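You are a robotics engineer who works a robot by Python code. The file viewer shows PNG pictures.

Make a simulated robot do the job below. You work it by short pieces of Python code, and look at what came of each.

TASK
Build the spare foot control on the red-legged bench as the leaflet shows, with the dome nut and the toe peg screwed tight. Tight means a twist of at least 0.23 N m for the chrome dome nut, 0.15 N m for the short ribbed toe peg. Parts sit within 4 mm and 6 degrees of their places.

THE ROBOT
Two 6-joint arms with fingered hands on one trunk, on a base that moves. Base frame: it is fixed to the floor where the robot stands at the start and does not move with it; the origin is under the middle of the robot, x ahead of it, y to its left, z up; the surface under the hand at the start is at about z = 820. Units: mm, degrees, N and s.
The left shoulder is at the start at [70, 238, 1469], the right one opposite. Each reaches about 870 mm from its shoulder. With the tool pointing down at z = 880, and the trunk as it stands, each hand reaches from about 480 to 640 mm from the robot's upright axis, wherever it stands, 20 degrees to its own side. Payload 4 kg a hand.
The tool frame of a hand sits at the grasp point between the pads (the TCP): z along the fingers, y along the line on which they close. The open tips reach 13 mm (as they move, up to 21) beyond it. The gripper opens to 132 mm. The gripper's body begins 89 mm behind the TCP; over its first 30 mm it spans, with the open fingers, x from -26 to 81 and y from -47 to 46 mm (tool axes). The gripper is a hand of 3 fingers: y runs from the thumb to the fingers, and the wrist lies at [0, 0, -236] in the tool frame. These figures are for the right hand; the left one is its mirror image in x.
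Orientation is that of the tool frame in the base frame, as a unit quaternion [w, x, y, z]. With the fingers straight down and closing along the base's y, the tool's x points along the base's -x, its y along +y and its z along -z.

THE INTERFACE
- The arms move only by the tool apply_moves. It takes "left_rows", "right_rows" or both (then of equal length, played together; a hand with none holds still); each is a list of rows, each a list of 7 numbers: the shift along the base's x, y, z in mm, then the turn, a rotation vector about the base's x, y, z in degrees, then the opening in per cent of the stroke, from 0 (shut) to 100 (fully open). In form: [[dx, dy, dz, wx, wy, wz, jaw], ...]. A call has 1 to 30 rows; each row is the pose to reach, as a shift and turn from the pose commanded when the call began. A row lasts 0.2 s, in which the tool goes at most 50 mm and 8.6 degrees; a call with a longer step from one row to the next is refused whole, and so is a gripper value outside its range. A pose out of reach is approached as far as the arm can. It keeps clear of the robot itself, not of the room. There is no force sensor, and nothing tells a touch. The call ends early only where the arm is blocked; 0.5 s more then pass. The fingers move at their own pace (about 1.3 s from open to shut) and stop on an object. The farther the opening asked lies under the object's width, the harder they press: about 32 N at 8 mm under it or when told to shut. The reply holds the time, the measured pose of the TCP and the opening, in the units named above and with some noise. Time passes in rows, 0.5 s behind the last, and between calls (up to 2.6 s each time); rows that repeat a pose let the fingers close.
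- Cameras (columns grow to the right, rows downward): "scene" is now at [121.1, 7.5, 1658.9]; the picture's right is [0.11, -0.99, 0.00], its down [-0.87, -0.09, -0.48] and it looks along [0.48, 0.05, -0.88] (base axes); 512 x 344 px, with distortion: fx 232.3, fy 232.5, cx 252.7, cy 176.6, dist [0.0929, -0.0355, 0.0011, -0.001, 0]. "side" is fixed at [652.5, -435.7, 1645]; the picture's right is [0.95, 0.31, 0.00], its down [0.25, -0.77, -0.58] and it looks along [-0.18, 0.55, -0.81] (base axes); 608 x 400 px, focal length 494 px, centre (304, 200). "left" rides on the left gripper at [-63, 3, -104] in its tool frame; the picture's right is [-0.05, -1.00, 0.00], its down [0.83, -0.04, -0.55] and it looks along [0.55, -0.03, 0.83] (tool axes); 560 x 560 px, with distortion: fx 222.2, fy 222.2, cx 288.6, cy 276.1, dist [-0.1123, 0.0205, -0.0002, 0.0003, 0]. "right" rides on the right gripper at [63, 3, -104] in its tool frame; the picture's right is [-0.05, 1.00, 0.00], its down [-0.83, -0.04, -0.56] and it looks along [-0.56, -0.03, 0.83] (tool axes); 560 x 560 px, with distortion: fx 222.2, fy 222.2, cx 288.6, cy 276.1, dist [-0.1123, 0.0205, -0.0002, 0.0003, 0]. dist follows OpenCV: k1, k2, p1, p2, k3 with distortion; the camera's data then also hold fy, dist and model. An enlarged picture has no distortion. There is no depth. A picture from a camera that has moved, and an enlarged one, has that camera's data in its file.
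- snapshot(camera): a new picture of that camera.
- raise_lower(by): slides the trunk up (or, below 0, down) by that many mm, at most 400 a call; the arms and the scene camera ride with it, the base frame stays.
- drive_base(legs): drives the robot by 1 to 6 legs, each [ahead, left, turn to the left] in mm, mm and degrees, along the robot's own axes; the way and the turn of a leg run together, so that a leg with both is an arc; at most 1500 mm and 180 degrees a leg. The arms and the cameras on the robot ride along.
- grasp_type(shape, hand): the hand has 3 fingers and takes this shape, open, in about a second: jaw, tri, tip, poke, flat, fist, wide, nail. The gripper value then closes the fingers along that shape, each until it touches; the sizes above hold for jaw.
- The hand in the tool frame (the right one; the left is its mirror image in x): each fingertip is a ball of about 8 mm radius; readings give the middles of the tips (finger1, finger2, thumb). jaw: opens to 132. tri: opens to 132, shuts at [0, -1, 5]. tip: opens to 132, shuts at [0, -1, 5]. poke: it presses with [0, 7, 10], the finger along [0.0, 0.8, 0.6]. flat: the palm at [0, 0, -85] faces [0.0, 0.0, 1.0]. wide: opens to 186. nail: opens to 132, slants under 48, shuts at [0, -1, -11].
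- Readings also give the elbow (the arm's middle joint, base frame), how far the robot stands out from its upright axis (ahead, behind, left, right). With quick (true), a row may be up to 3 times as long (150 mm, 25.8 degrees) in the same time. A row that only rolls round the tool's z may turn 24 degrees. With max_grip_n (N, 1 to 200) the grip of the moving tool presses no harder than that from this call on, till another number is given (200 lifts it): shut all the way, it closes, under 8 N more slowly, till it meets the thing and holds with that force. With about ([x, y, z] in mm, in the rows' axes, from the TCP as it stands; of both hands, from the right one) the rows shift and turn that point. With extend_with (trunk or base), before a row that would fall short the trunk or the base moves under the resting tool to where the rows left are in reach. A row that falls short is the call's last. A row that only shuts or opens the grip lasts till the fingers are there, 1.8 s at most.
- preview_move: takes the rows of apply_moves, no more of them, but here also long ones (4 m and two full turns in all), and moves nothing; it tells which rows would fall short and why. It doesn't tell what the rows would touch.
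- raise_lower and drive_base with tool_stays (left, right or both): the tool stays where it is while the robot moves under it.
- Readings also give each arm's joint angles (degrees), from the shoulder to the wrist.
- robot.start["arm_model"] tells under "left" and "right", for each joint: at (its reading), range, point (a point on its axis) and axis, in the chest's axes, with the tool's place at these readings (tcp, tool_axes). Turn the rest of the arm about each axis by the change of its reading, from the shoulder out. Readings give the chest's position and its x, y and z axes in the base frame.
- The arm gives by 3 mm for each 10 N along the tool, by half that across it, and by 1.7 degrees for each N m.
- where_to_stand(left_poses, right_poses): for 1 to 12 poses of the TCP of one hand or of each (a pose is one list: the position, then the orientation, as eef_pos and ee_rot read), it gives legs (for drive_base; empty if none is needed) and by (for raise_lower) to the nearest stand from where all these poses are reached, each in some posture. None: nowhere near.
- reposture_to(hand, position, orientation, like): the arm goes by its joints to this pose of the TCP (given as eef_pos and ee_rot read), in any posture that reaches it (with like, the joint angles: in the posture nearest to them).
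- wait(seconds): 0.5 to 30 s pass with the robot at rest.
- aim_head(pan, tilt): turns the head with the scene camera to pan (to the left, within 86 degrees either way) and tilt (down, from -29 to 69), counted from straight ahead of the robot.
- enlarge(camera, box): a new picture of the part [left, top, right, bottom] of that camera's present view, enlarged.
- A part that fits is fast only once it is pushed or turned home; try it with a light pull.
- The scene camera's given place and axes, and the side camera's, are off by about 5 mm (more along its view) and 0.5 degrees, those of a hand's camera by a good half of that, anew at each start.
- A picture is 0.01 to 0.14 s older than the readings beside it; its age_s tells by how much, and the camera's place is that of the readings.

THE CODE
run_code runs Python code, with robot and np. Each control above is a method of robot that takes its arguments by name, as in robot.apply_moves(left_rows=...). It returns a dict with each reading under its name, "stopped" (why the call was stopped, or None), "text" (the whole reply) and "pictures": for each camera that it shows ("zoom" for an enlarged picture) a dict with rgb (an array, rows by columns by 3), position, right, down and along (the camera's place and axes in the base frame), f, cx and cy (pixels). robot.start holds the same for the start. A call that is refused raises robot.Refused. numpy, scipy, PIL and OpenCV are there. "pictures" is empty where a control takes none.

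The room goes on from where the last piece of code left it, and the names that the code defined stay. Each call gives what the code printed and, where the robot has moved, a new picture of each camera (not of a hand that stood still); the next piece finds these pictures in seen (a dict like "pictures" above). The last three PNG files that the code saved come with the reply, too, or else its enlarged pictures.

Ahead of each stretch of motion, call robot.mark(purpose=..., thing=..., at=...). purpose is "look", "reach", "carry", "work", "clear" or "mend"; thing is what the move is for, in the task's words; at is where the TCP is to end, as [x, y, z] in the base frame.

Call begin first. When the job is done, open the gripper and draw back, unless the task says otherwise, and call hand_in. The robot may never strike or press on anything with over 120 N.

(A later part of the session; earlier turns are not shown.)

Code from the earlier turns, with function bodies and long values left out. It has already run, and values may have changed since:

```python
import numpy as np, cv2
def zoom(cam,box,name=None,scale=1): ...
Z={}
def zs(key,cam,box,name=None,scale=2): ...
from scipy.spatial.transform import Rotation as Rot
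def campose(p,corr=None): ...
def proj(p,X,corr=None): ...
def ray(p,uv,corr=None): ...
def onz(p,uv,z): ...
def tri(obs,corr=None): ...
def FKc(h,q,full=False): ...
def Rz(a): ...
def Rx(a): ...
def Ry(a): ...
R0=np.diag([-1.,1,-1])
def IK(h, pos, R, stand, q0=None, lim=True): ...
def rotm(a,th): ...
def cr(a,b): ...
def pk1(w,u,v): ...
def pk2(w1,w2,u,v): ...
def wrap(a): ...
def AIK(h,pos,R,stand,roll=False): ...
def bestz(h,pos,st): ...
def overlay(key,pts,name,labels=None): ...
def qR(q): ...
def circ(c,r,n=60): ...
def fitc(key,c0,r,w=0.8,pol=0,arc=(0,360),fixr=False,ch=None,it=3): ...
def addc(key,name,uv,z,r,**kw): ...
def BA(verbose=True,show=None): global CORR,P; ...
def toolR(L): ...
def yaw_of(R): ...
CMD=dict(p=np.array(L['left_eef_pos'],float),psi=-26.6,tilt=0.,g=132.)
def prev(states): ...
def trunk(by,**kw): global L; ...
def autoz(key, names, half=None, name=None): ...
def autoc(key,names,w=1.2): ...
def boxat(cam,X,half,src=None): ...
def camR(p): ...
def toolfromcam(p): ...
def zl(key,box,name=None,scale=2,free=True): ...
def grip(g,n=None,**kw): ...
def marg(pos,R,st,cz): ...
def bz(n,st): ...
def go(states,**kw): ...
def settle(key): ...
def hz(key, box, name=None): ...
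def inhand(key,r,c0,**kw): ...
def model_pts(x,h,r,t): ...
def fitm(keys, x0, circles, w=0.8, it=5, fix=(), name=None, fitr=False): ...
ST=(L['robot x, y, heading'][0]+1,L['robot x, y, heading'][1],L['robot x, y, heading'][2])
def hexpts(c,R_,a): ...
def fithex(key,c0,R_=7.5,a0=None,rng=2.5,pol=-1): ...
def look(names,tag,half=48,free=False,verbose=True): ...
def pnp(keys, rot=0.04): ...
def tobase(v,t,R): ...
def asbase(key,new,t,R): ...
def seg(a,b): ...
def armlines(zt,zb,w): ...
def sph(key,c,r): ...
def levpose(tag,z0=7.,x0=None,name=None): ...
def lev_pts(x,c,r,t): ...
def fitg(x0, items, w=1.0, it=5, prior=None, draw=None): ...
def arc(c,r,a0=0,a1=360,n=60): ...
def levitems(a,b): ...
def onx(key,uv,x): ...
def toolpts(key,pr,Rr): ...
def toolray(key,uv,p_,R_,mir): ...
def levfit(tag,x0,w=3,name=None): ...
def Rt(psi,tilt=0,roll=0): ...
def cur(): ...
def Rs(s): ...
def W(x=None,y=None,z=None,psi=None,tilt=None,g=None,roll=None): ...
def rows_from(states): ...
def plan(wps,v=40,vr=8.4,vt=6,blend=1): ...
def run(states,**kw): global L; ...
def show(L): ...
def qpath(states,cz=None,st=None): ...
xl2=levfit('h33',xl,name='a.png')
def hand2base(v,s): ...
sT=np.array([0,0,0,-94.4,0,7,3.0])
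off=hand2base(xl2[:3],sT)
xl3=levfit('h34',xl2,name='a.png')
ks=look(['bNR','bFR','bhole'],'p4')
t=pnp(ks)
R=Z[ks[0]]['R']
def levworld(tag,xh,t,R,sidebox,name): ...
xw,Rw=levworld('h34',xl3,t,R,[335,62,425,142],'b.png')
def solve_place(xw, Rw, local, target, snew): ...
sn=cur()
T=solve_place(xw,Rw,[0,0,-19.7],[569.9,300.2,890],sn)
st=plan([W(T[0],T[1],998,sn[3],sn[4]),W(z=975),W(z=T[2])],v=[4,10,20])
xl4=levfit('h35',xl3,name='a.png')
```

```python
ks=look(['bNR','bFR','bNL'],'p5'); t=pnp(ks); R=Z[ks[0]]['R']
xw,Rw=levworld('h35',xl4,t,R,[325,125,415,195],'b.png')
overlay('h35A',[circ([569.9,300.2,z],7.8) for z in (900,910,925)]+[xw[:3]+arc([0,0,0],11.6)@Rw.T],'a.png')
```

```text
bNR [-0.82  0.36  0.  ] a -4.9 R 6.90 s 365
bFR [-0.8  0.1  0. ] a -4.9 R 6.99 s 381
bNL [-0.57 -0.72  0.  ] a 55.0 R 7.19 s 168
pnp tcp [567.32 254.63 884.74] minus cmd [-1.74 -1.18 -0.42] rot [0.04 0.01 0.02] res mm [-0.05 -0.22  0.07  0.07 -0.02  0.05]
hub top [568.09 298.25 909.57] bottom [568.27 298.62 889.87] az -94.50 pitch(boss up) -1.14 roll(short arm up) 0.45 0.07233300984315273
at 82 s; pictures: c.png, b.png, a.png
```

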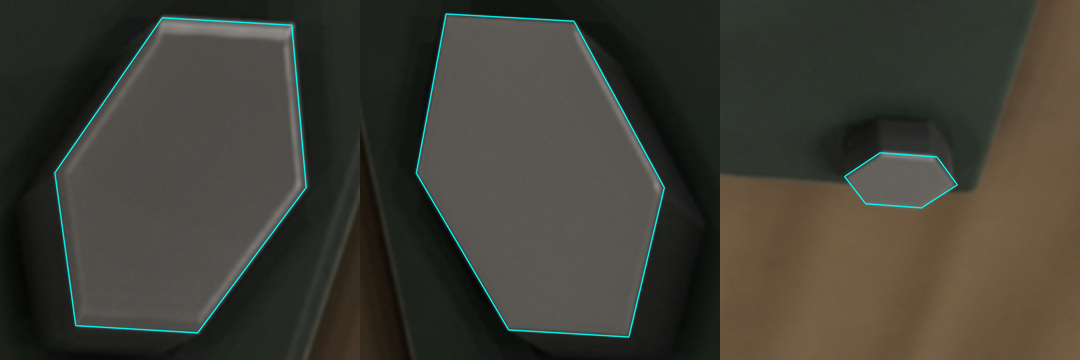

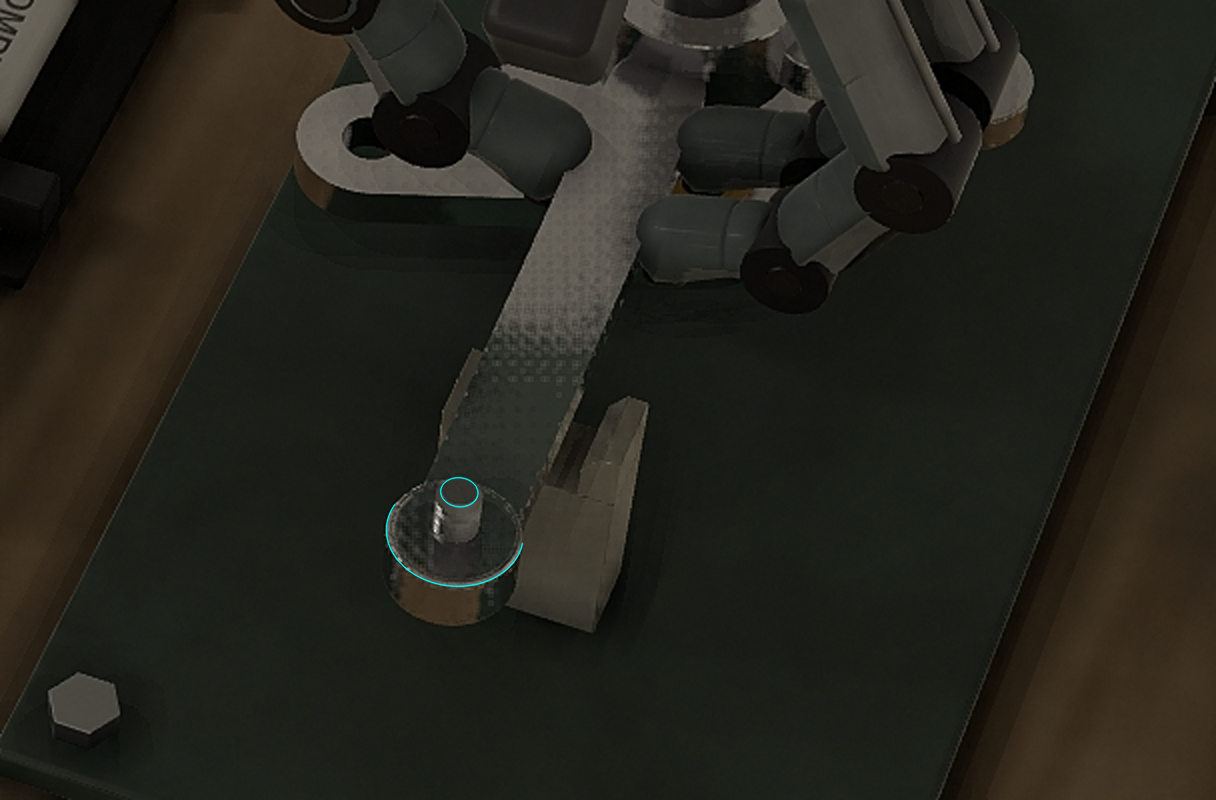

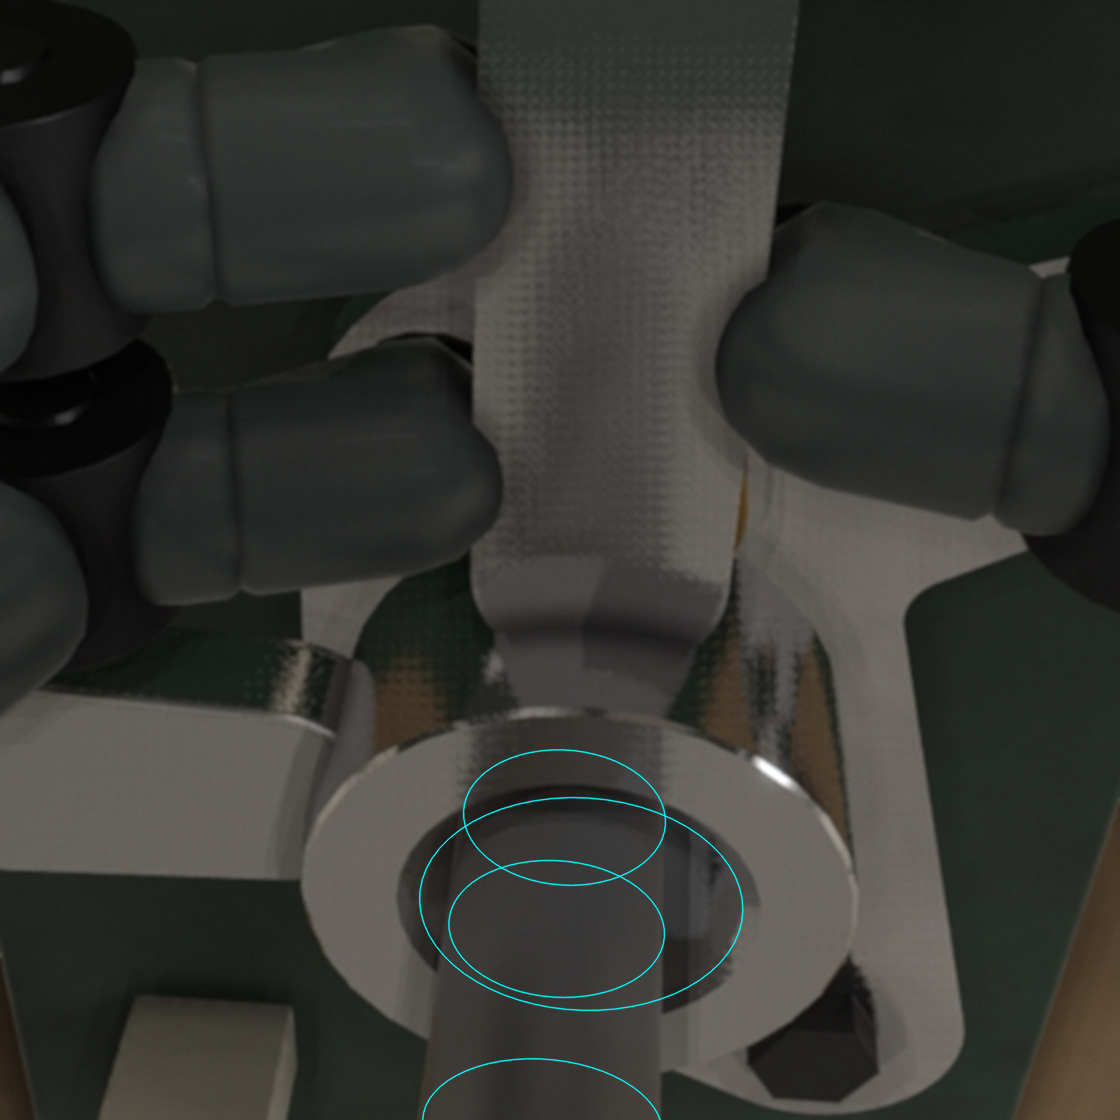

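```python
CMD['p']=t.copy(); sn=cur()
T=solve_place(xw,Rw,[0,0,-19.7],[570.0,300.25,875],sn); print(T)
go(plan([W(T[0],T[1],t[2]-1.5),W(z=T[2])],v=[2,2.5]))
xl5=levfit('h36',xl4,name='a.png')
```

```text
[569.05 256.26 869.87]
t 83.8 stop None cmd [569.05 256.26 869.87] psi -94.7 d [ 1.95  0.44 -0.77] roterr [0.36 0.28 0.02] w 11.2
  tips [[-11.8, 11.7, -11.9], [12.2, 12.7, -11.7], [0.1, -17.4, -11.7]] q [18.0, 32.5, 0.0, 45.2, 33.9, -67.0, -7.7] chest z 1489.5
h36 [-42.51  -2.25  26.13  -3.01   3.4    0.8 ] 0.04880892617172205
at 84 s; pictures: scene, left, side, a.png
```

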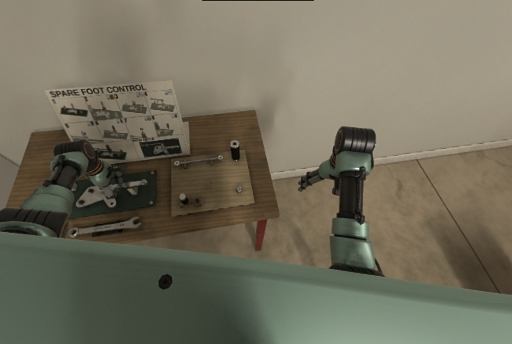

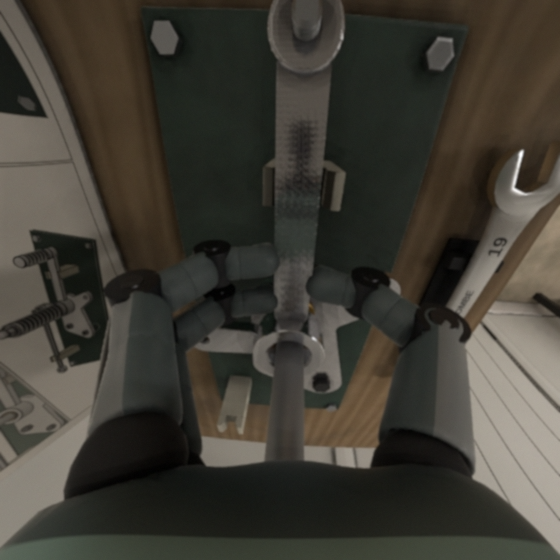

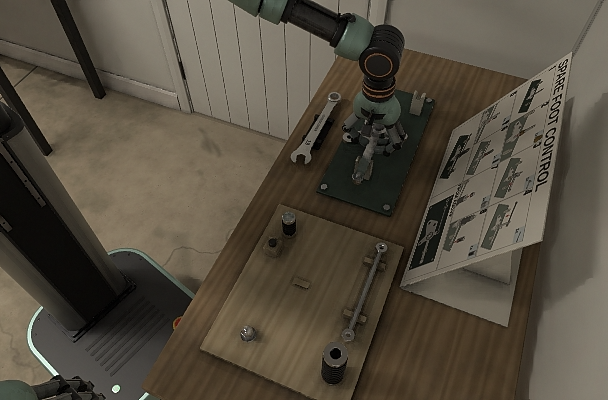

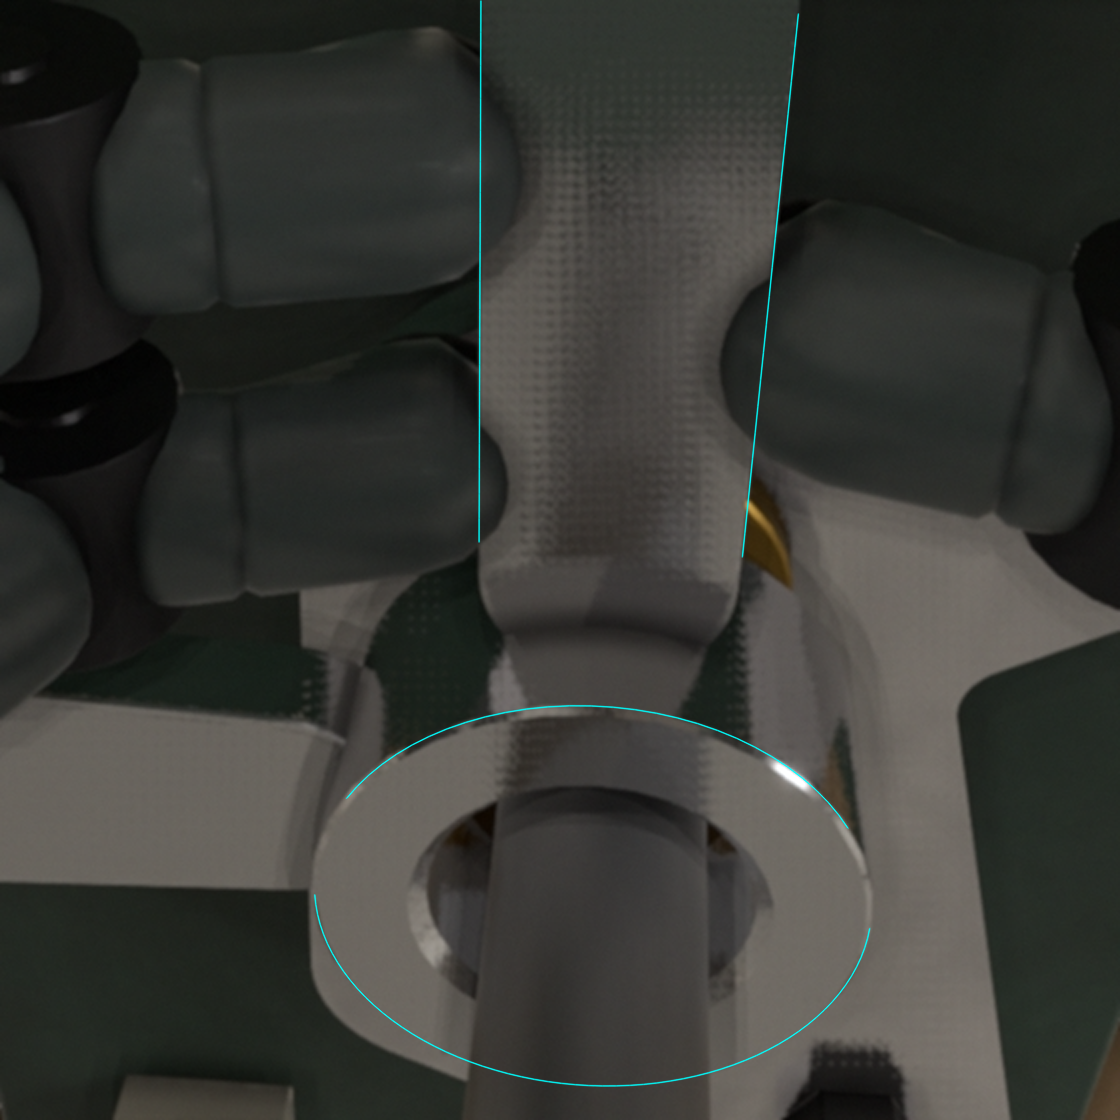

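```python
ks=look(['bNR','bFR','bNL'],'p6'); t=pnp(ks); R=Z[ks[0]]['R']
xw,Rw=levworld('h36',xl5,t,R,[325,125,415,195],'b.png')
F1=np.mean([P[n] for n in ['f1a','f1b','f1c','f1d']],0); print(F1,(F1-xw[:3])@Rw)
```

```text
bNR [-0.46  0.13  0.  ] a -5.3 R 6.87 s 371
bFR [-0.23 -0.08  0.  ] a -4.7 R 7.00 s 383
bNL [-0.32 -0.4   0.  ] a 54.7 R 7.24 s 160
pnp tcp [570.65 257.22 870.  ] minus cmd [1.6  0.96 0.13] rot [0.04 0.02 0.  ] res mm [-0.03 -0.19  0.08  0.07 -0.04  0.05]
hub top [570.56 300.43 895.3 ] bottom [570.73 301.19 875.62] az -93.79 pitch(boss up) -2.26 roll(short arm up) 0.35 0.07307131056022714
[562.82 215.61 877.83] [ 85.76  -2.2  -14.09]
at 84 s; pictures: c.png, b.png
```

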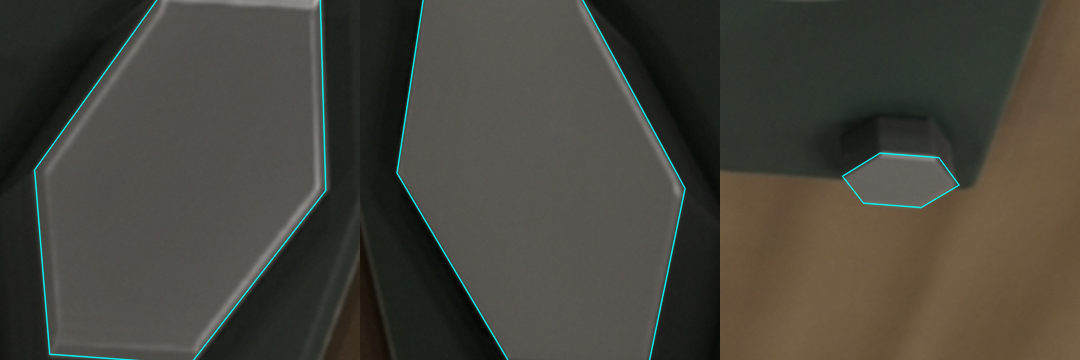

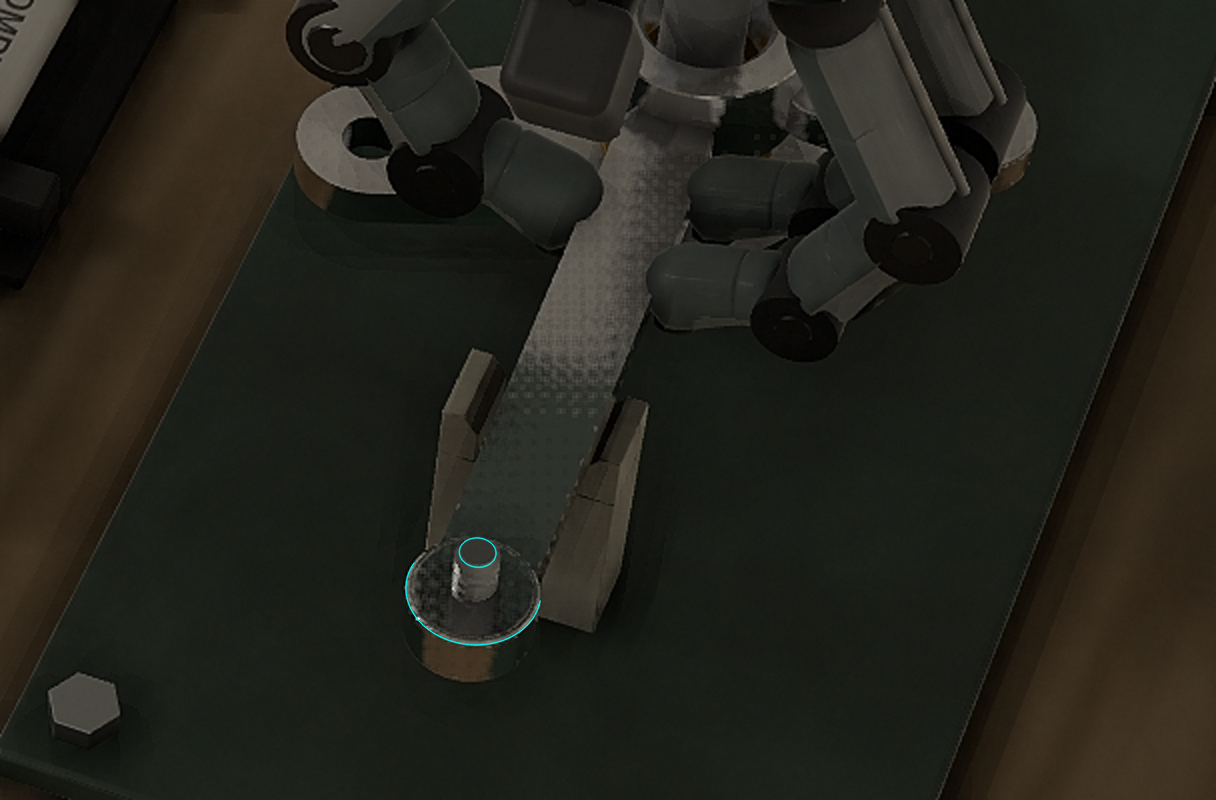

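```python
p_=CMD['p']
go(plan([W(p_[0]-1.4,p_[1]-0.5,p_[2]-3,CMD['psi']-0.5),W(z=p_[2]-12.3)],v=[1.5,2.5]))
xl6=levfit('h37',xl5,name='a.png')
ks=look(['bNR','bFR','bNL'],'p7',verbose=False); t=pnp(ks); R=Z[ks[0]]['R']
xw,Rw=levworld('h37',xl6,t,R,[325,125,415,195],'b.png'); print((F1-xw[:3])@Rw)
```

```text
t 85.5 stop None cmd [567.65 255.76 857.57] psi -95.2 d [1.75 2.14 2.53] roterr [ 0.39  0.43 -0.13] w 11.6
  tips [[-12.4, 12.2, -12.0], [12.2, 12.7, -11.7], [0.1, -17.4, -11.7]] q [19.7, 31.6, 0.0, 41.0, 33.3, -64.7, -9.8] chest z 1489.5
h37 [-43.23  -1.5   24.37  -2.66   1.08  -0.41] 0.06226162337632275
pnp tcp [569.14 257.2  858.79] minus cmd [1.49 1.45 1.22] rot [-0.01  0.02 -0.04] res mm [ 0.06 -0.09  0.04  0.08 -0.14  0.  ]
hub top [570.2  301.27 882.34] bottom [570.59 301.19 862.65] az -95.47 pitch(boss up) 0.11 roll(short arm up) 1.15 0.10126035346801912
[85.96  0.72 -4.69]
at 85 s; pictures: scene, left, side, a.png, c.png, b.png
```

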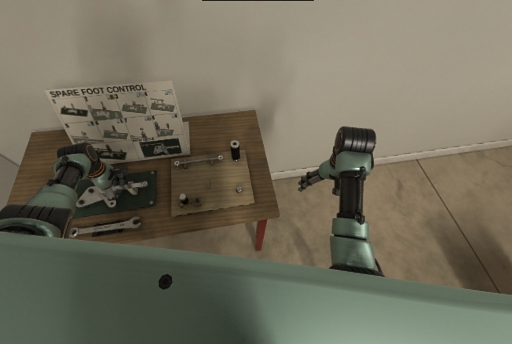

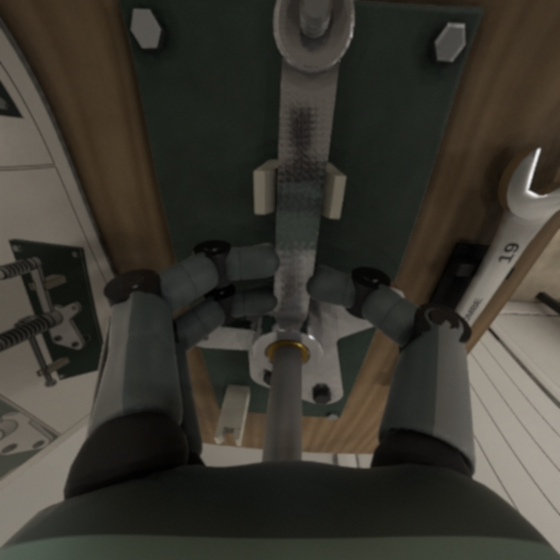

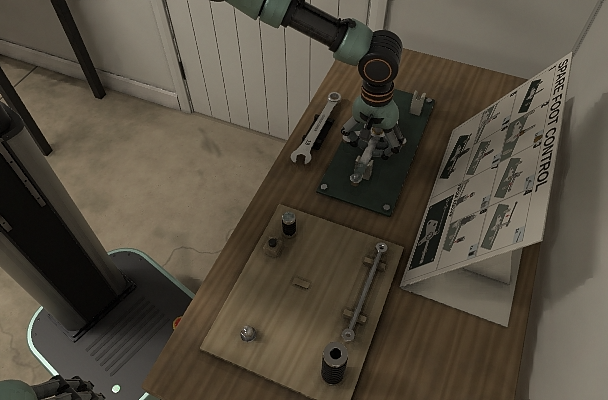

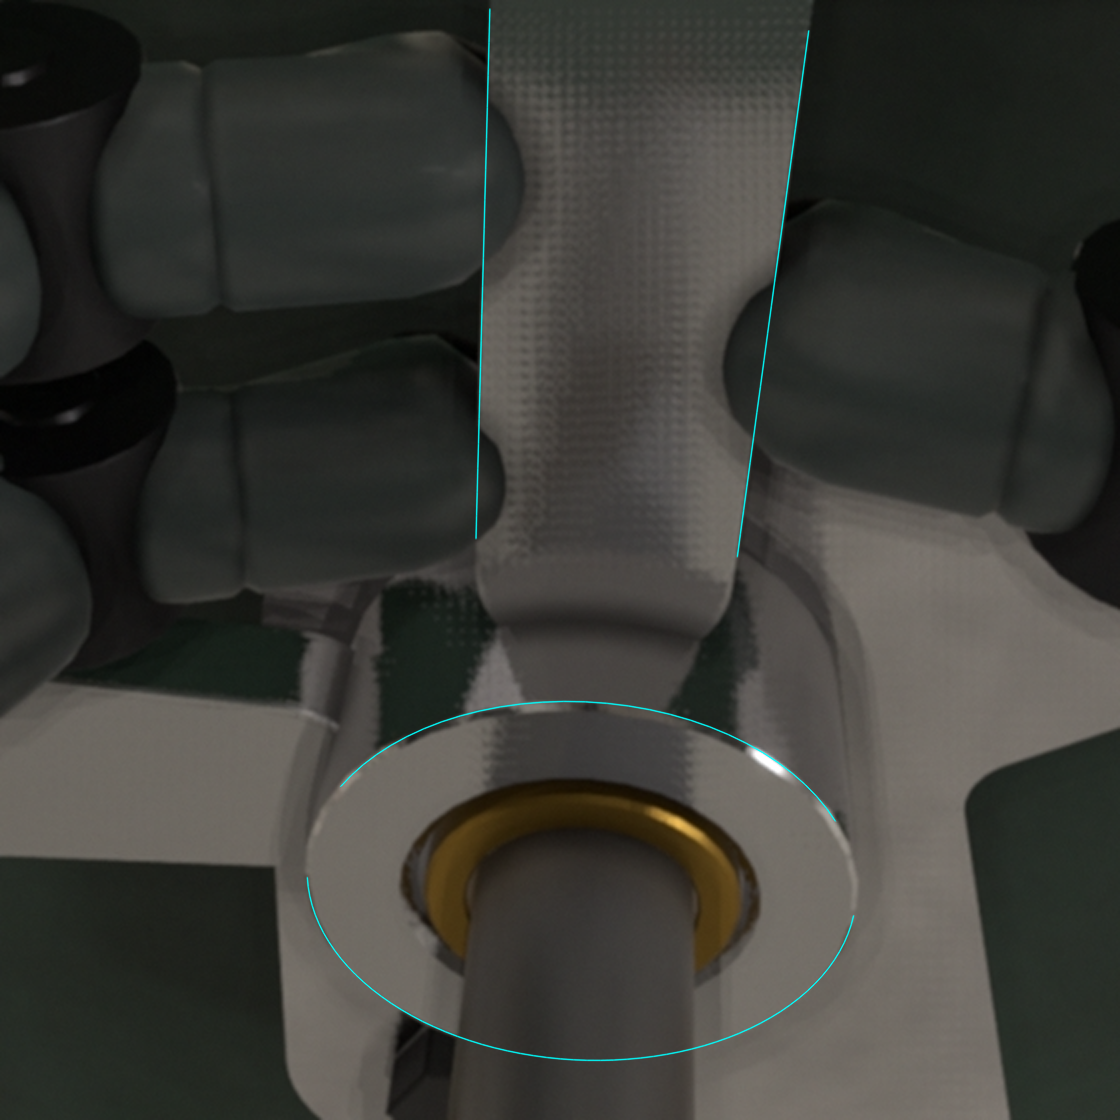

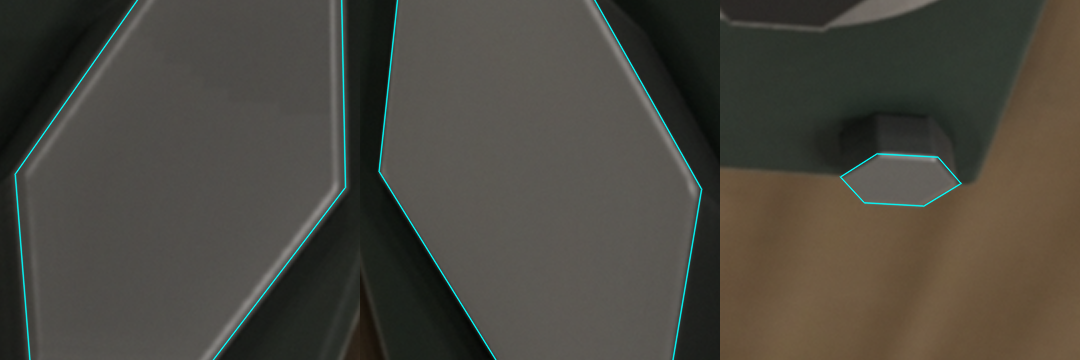

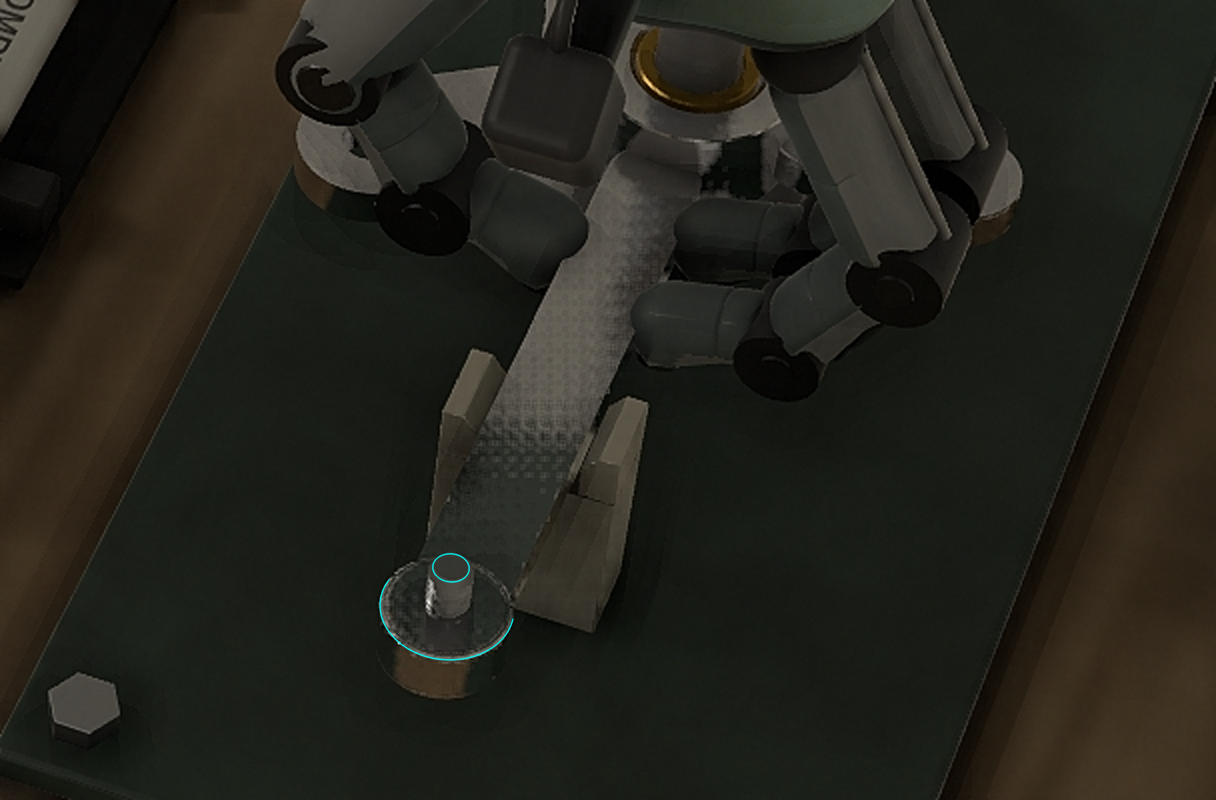

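```python
print(ST)
for n,pp,psi in [('rod',(632,-48,839),-95),('rodup',(632,-48,905),-95),('rodhi',(630,382,905),-95),('rodp',(630,382,869),-95),('pin',(448,-14,848),-95),('pinup',(448,-14,900),-95),('pinhi',(622,295,910),0),('pinp',(622,295,875),0),('foot',(617,-200,920),-180),('nut',(463,-179,828),0),('nutup',(463,-179,880),0),('toe',(464,33,875),0),('posthi',(570,300,1095),0),('nutp',(570,300,985),0),('toep',(558,166,920),0)]:
    print('%6s'%n,[(cz,round(float(AIK('left',pp,Rt(psi),(*ST,cz))[1]))) for cz in range(1290,1495,20)])
```

```text
(-49.4, -87.0, -21.2)
   rod [(1290, 19), (1310, 23), (1330, 21), (1350, 15), (1370, 8), (1390, -5), (1410, -99), (1430, -99), (1450, -99), (1470, -99), (1490, -99)]
 rodup [(1290, 8), (1310, 11), (1330, 15), (1350, 18), (1370, 22), (1390, 22), (1410, 17), (1430, 10), (1450, 0), (1470, -99), (1490, -99)]
 rodhi [(1290, 18), (1310, 15), (1330, 10), (1350, 4), (1370, -6), (1390, -99), (1410, -99), (1430, -99), (1450, -99), (1470, -99), (1490, -99)]
  rodp [(1290, 11), (1310, 6), (1330, -3), (1350, -99), (1370, -99), (1390, -99), (1410, -99), (1430, -99), (1450, -99), (1470, -99), (1490, -99)]
   pin [(1290, 0), (1310, 3), (1330, 7), (1350, 10), (1370, 14), (1390, 18), (1410, 21), (1430, 25), (1450, 25), (1470, 24), (1490, 24)]
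 pinup [(1290, -10), (1310, -6), (1330, -2), (1350, 1), (1370, 5), (1390, 8), (1410, 12), (1430, 15), (1450, 19), (1470, 23), (1490, 25)]
 pinhi [(1290, 15), (1310, 18), (1330, 21), (1350, 23), (1370, 26), (1390, 24), (1410, 19), (1430, 13), (1450, 4), (1470, -99), (1490, -99)]
  pinp [(1290, 20), (1310, 23), (1330, 25), (1350, 25), (1370, 20), (1390, 14), (1410, 6), (1430, -9), (1450, -99), (1470, -99), (1490, -99)]
  foot [(1290, 13), (1310, 13), (1330, 9), (1350, 3), (1370, -8), (1390, -99), (1410, -99), (1430, -99), (1450, -99), (1470, -99), (1490, -99)]
   nut [(1290, 2), (1310, 3), (1330, 4), (1350, 5), (1370, 5), (1390, 6), (1410, 7), (1430, 8), (1450, 8), (1470, 9), (1490, 6)]
 nutup [(1290, 0), (1310, 1), (1330, 2), (1350, 2), (1370, 3), (1390, 4), (1410, 5), (1430, 6), (1450, 6), (1470, 7), (1490, 8)]
   toe [(1290, -3), (1310, 0), (1330, 4), (1350, 7), (1370, 10), (1390, 14), (1410, 17), (1430, 21), (1450, 24), (1470, 28), (1490, 31)]
posthi [(1290, 35), (1310, 36), (1330, 36), (1350, 36), (1370, 35), (1390, 33), (1410, 29), (1430, 24), (1450, 19), (1470, 19), (1490, 21)]
  nutp [(1290, 31), (1310, 26), (1330, 21), (1350, 19), (1370, 20), (1390, 22), (1410, 23), (1430, 25), (1450, 27), (1470, 29), (1490, 31)]
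  toep [(1290, 8), (1310, 7), (1330, 10), (1350, 12), (1370, 15), (1390, 17), (1410, 20), (1430, 23), (1450, 26), (1470, 29), (1490, 32)]
at 85 s; pictures: none, as the robot has not moved
```

```python
a=onz(Z['d0'],(940,350),821); b=onz(Z['d1'],(1078,320),821); print(a,b)
Z['sc0']=dict(robot.start['pictures']['side'],scale=1,cam='side')
C,d=ray(Z['sc0'],(542,241)); u_=(b-a)/np.linalg.norm(b-a); top=C+d*((a-C)@u_)/(d@u_); print(top)
robot.mark(purpose='clear',thing='lever',at=[568,250,905])
s=cur(); s[5]=28
st=plan([W(z=880,g=28),W(575,225,915,roll=2,tilt=0)],v=[9,22]); st[:,5]=28
go(np.r_[[s],st])
robot.mark(purpose='reach',thing='rod',at=[632,-48,839])
UR=(P['eyeL']-P['eyeR'])*[1,1,0]; UR/=np.linalg.norm(UR); GR=P['eyeR']+UR*87; print(GR)
st=plan([W(600,90,925,g=22),W(GR[0],GR[1],915,-94.7)],v=[35,35]); print(qpath(st,cz=1440)[[0,4,-1]]); print(qpath(st,cz=1489)[[0,4,-1]])
```

```text
[691.27  -8.72 821.  ] [726.47 414.63 821.  ]
[ 841.56  -21.22 1082.13]
t 88.2 stop None cmd [575. 225. 915.] psi -95.2 d [ 0.5 -0.3  1.3] roterr [ 0.17 -0.03  0.05] w 25.9
  tips [[-12.3, 21.7, -10.9], [12.3, 22.1, -9.8], [0.4, -23.3, -11.5]] q [15.3, 32.8, 0.0, 59.6, 31.9, -77.3, -0.2] chest z 1488.6
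[632.24 -48.26 851.98]
[[ 14.73  34.49   0.    68.74  33.09 -85.18   4.2   29.82]
 [ 26.07  17.29   0.    64.44  15.18 -89.71   8.74  25.29]
 [ 41.64   4.23   0.    40.56   2.74 -80.5   13.32  15.56]]
[[ 17.26  30.68   0.    57.89  29.7  -77.49   0.03  32.89]
 [ 27.83  15.62   0.    53.12  13.66 -80.27   6.76  28.12]
 [   nan    nan    nan    nan    nan    nan    nan -99.  ]]
at 88 s; pictures: scene, left, side
```

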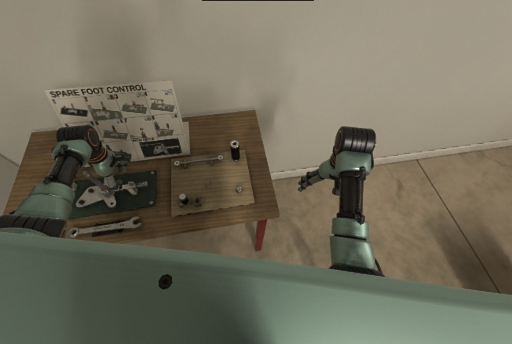

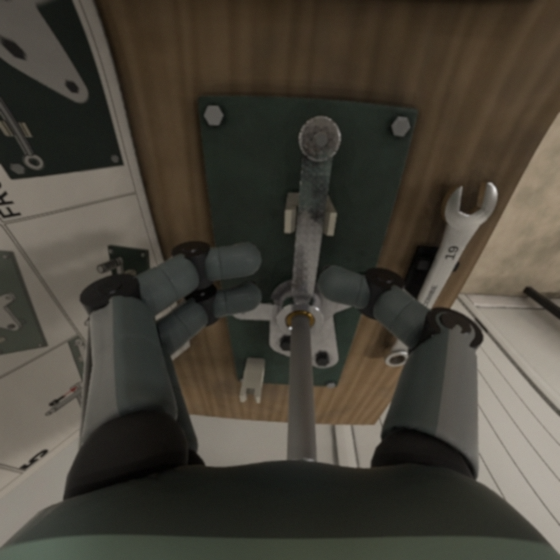

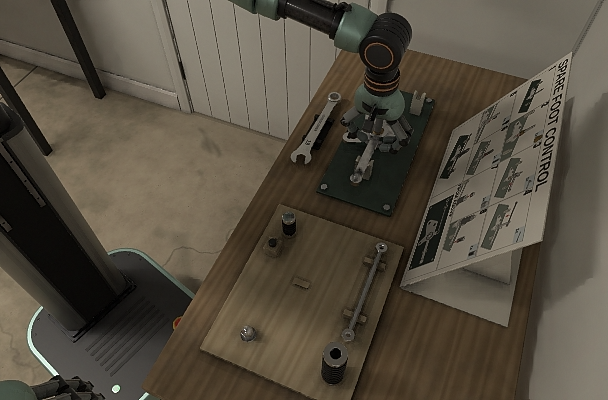

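```python
st=plan([W(598,80,905,g=22)],v=35); print(qpath(st)[[0,-1]],qpath(st,cz=1305)[[0,-1]])
go(st)
trunk(-184,tool_stays='left')
st=plan([W(GR[0],GR[1],880,-94.7),W(z=868)],v=[30,6]); print(qpath(st)[[0,-1]]); go(st)
```

```text
[[ 17.06  31.     0.    57.5   30.1  -77.04  -0.32  32.5 ]
 [ 26.94  16.04   0.    50.84  14.31 -77.24   5.86  25.84]] [[  15.08   46.19    0.     86.84   45.15 -101.1    13.61   13.9 ]
 [  26.91   22.73    0.     83.06   21.11 -108.69   13.04    6.31]]
t 90.0 stop None cmd [598.  80. 905.] psi -95.2 d [1.6 0.9 1.6] roterr [ 0.25 -0.12 -0.11] w 21.8
  tips [[-12.5, 19.1, -10.0], [11.3, 18.6, -9.5], [-0.2, -20.0, -12.6]] q [26.1, 16.0, 0.0, 53.2, 14.1, -78.3, 6.4] chest z 1488.6
t 93.2 stop None cmd [598.  80. 905.] psi -95.2 d [1.5 1.2 1.7] roterr [ 0.25 -0.12 -0.11] w 21.8
  tips [[-12.5, 19.1, -10.0], [11.3, 18.6, -9.5], [-0.2, -20.0, -12.6]] q [26.8, 22.6, 0.0, 83.9, 20.8, -109.1, 13.2] chest z 1308.8
[[  27.89   20.5     0.     81.2    18.72 -107.83   12.69    7.17]
 [  39.72    4.84    0.     59.18    3.29  -97.21   13.93   17.79]]
t 95.1 stop None cmd [632.24 -48.26 868.  ] psi -94.7 d [2.96 0.56 0.5 ] roterr [0.25 0.21 0.08] w 21.8
  tips [[-12.5, 19.1, -10.0], [11.3, 18.6, -9.5], [-0.2, -20.0, -12.6]] q [39.8, 4.7, 0.0, 60.2, 3.1, -98.3, 14.0] chest z 1307.3
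at 95 s; pictures: scene, right, left, side
```

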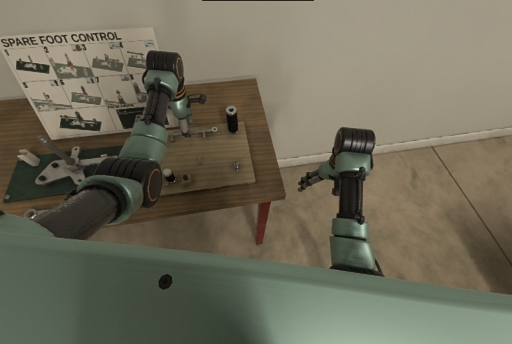

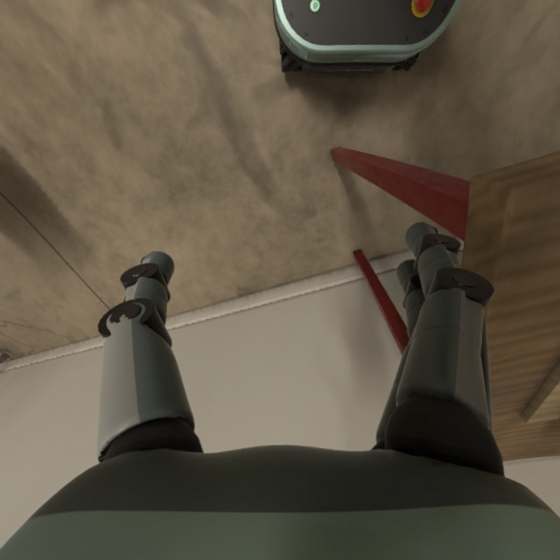

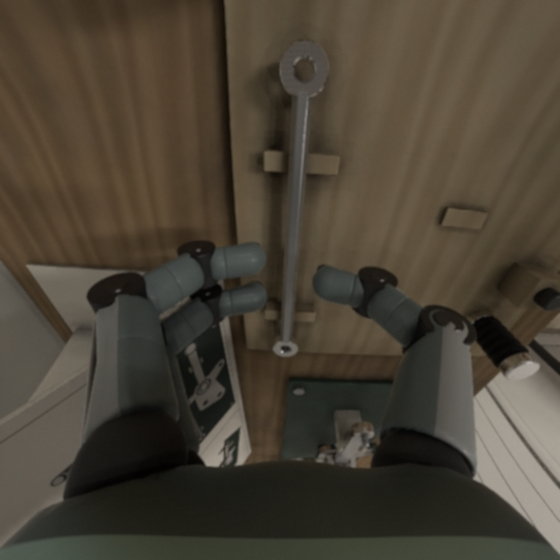

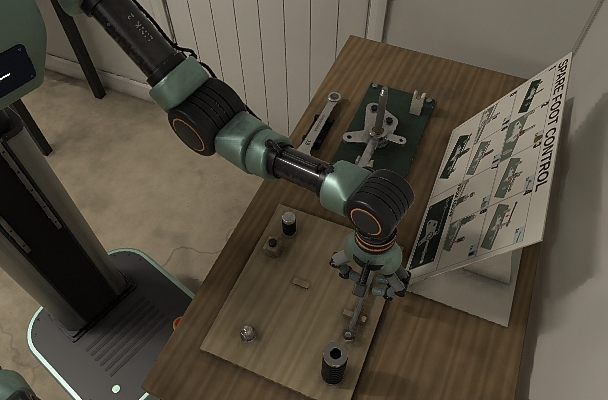

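```python
ks=look(['eyeR','eyeL','bFR'],'p8'); t=pnp(ks)
CMD['p']=t.copy()
sn=cur(); sn[3]=-94.85
T=np.r_[GR[:2],848.0]-Rs(sn)@R0@np.array([0,-0.7,9.3]); print(T)
go(plan([W(T[0],T[1],852,sn[3]),W(z=T[2])],v=[7,3.5]))
RB=[240,0,350,110]; RA=[235,320,335,420]; RM=[235,225,345,335]
def roditems(tag): return [(tag+'b',arc([0,0,0],10.3,70,290),-1),(tag+'b',arc([0,0,0],5.2),0),(tag+'a',arc([-180,0,0],10.3,40,320),-1)]
def rodfit(tag,x0,w=2,prior=[5,5,5,10,5,5],draw=None):
    hz(tag+'a',RA); hz(tag+'b',RB)
    x,e=fitg(x0,roditems(tag),w=w,it=7,prior=prior,draw={tag+'a':'a.png',tag+'b':'b.png'} if draw else None); print(tag,x,e); return x
xr=rodfit('h40',[87,-0.8,13.3,-2,0,0],draw=True)
```

```text
eyeR [0.93 0.14 0.  ] r 10.44 e 0.11
eyeL [1.13 0.46 0.  ] r 10.54 e 0.09
bFR [0.93 1.68 0.  ] a -4.6 R 7.23 s 221
pnp tcp [634.12 -47.78 868.84] minus cmd [1.88 0.48 0.84] rot [-0.03 -0.    0.  ] res mm [-0.03 -0.02  0.11  0.31 -0.06 -0.15]
[633.26 -48.34 838.73]
t 97.0 stop None cmd [633.26 -48.34 838.73] psi -94.8 d [-0.86 -1.06  1.17] roterr [0.25 0.21 0.07] w 21.8
  tips [[-12.5, 19.1, -10.0], [11.3, 18.6, -9.5], [-0.2, -20.0, -12.6]] q [39.3, 4.4, 0.0, 55.7, 2.8, -93.3, 13.9] chest z 1307.3
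h40 [86.32 -0.64 13.93 -1.15 -0.49 -0.18] 0.05365142654786617
at 97 s; pictures: scene, left, side, c.png, a.png, b.png
```

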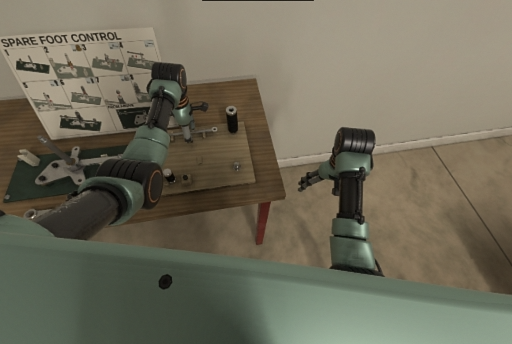

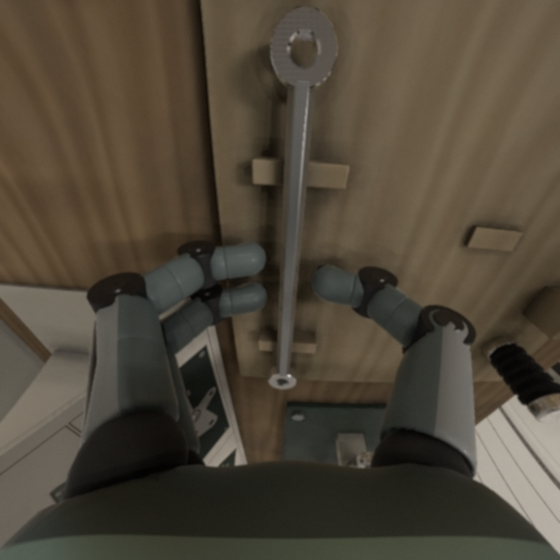

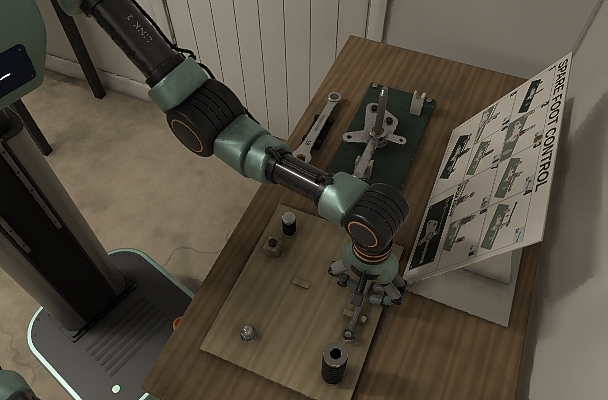

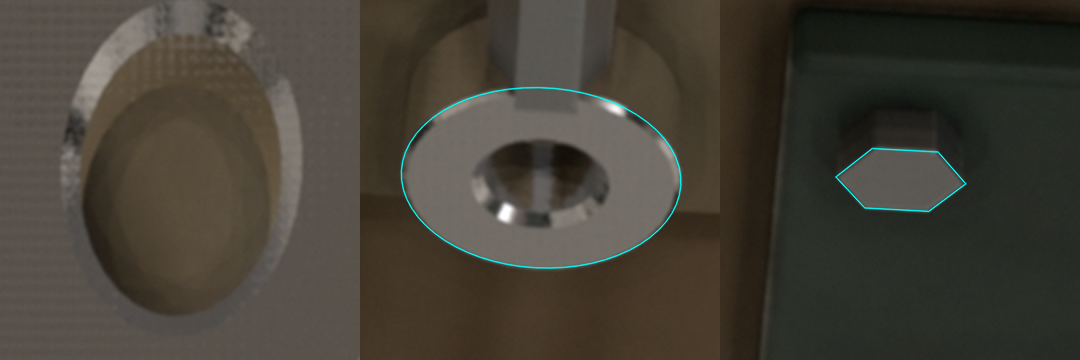

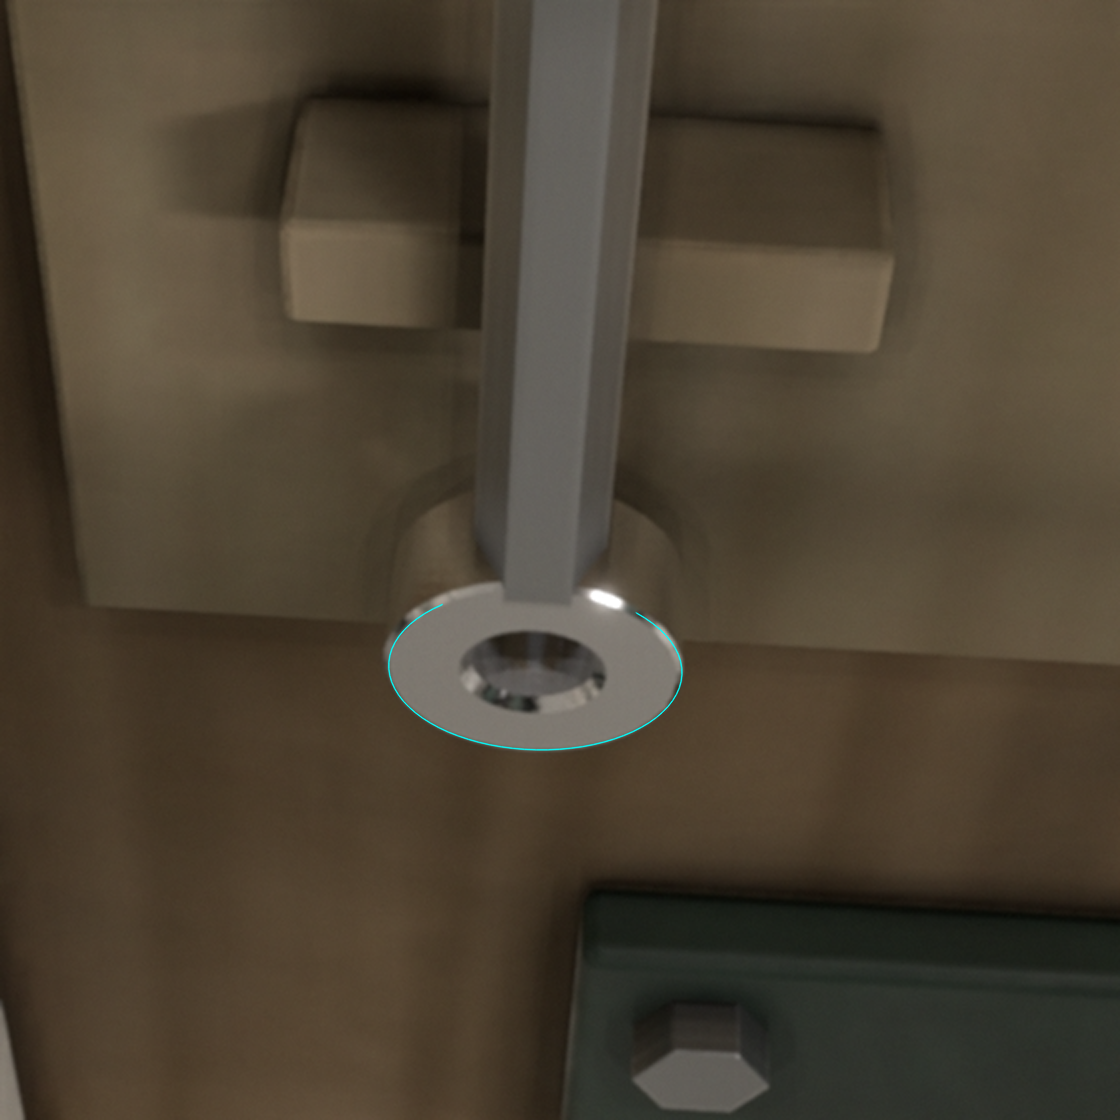

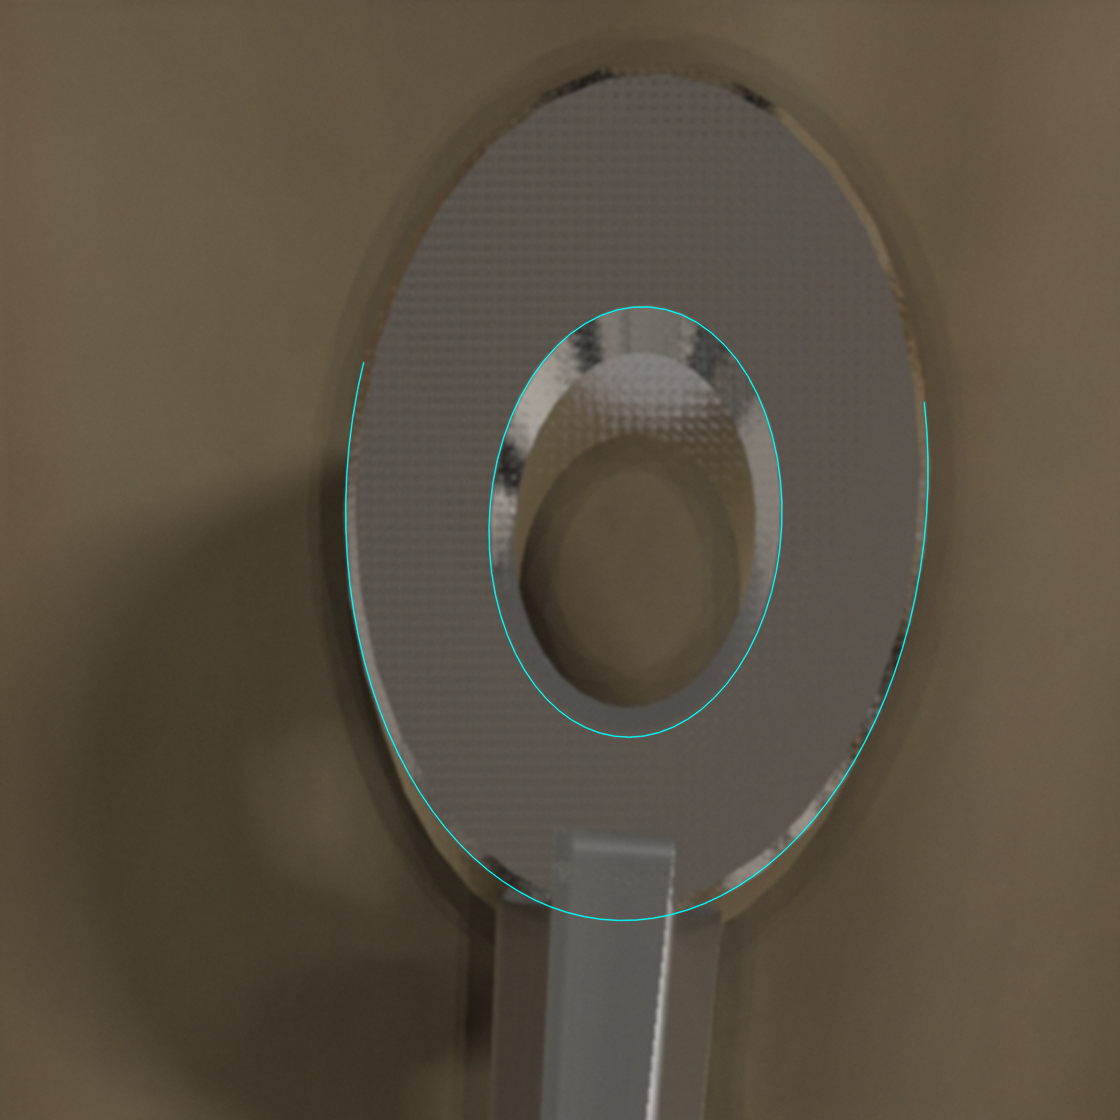

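```python
grip(0,12)
xr2=rodfit('h41',xr,w=3); hz('h41m',RM,'c.png')
robot.mark(purpose='carry',thing='rod',at=[630,382,875])
go(plan([W(z=848)],v=4))
xr3=rodfit('h42',xr2,w=3,draw=True)
```

```text
t 98.9 stop None cmd [633.26 -48.34 838.73] psi -94.8 d [-0.36 -1.16  1.67] roterr [0.25 0.21 0.07] w 2.9
  tips [[-12.0, 8.5, -10.9], [12.7, 7.1, -10.7], [0.1, -11.4, -12.7]] q [39.5, 4.4, 0.0, 55.5, 2.8, -93.2, 13.9] chest z 1307.3
h41 [86.29 -1.62 13.44 -1.23 -0.48  0.49] 0.04750287819983767
t 100.1 stop None cmd [633.26 -48.34 848.  ] psi -94.8 d [ 0.64 -0.76  0.7 ] roterr [0.25 0.21 0.07] w 0.9
  tips [[-11.5, 7.2, -10.5], [12.7, 7.1, -10.7], [0.6, -12.1, -11.7]] q [39.2, 4.5, 0.0, 57.5, 2.9, -94.9, 13.9] chest z 1307.3
h42 [86.26 -2.65 13.35  0.86 -1.16  0.07] 0.05696393936667737
at 100 s; pictures: scene, left, side, c.png, a.png, b.png
```

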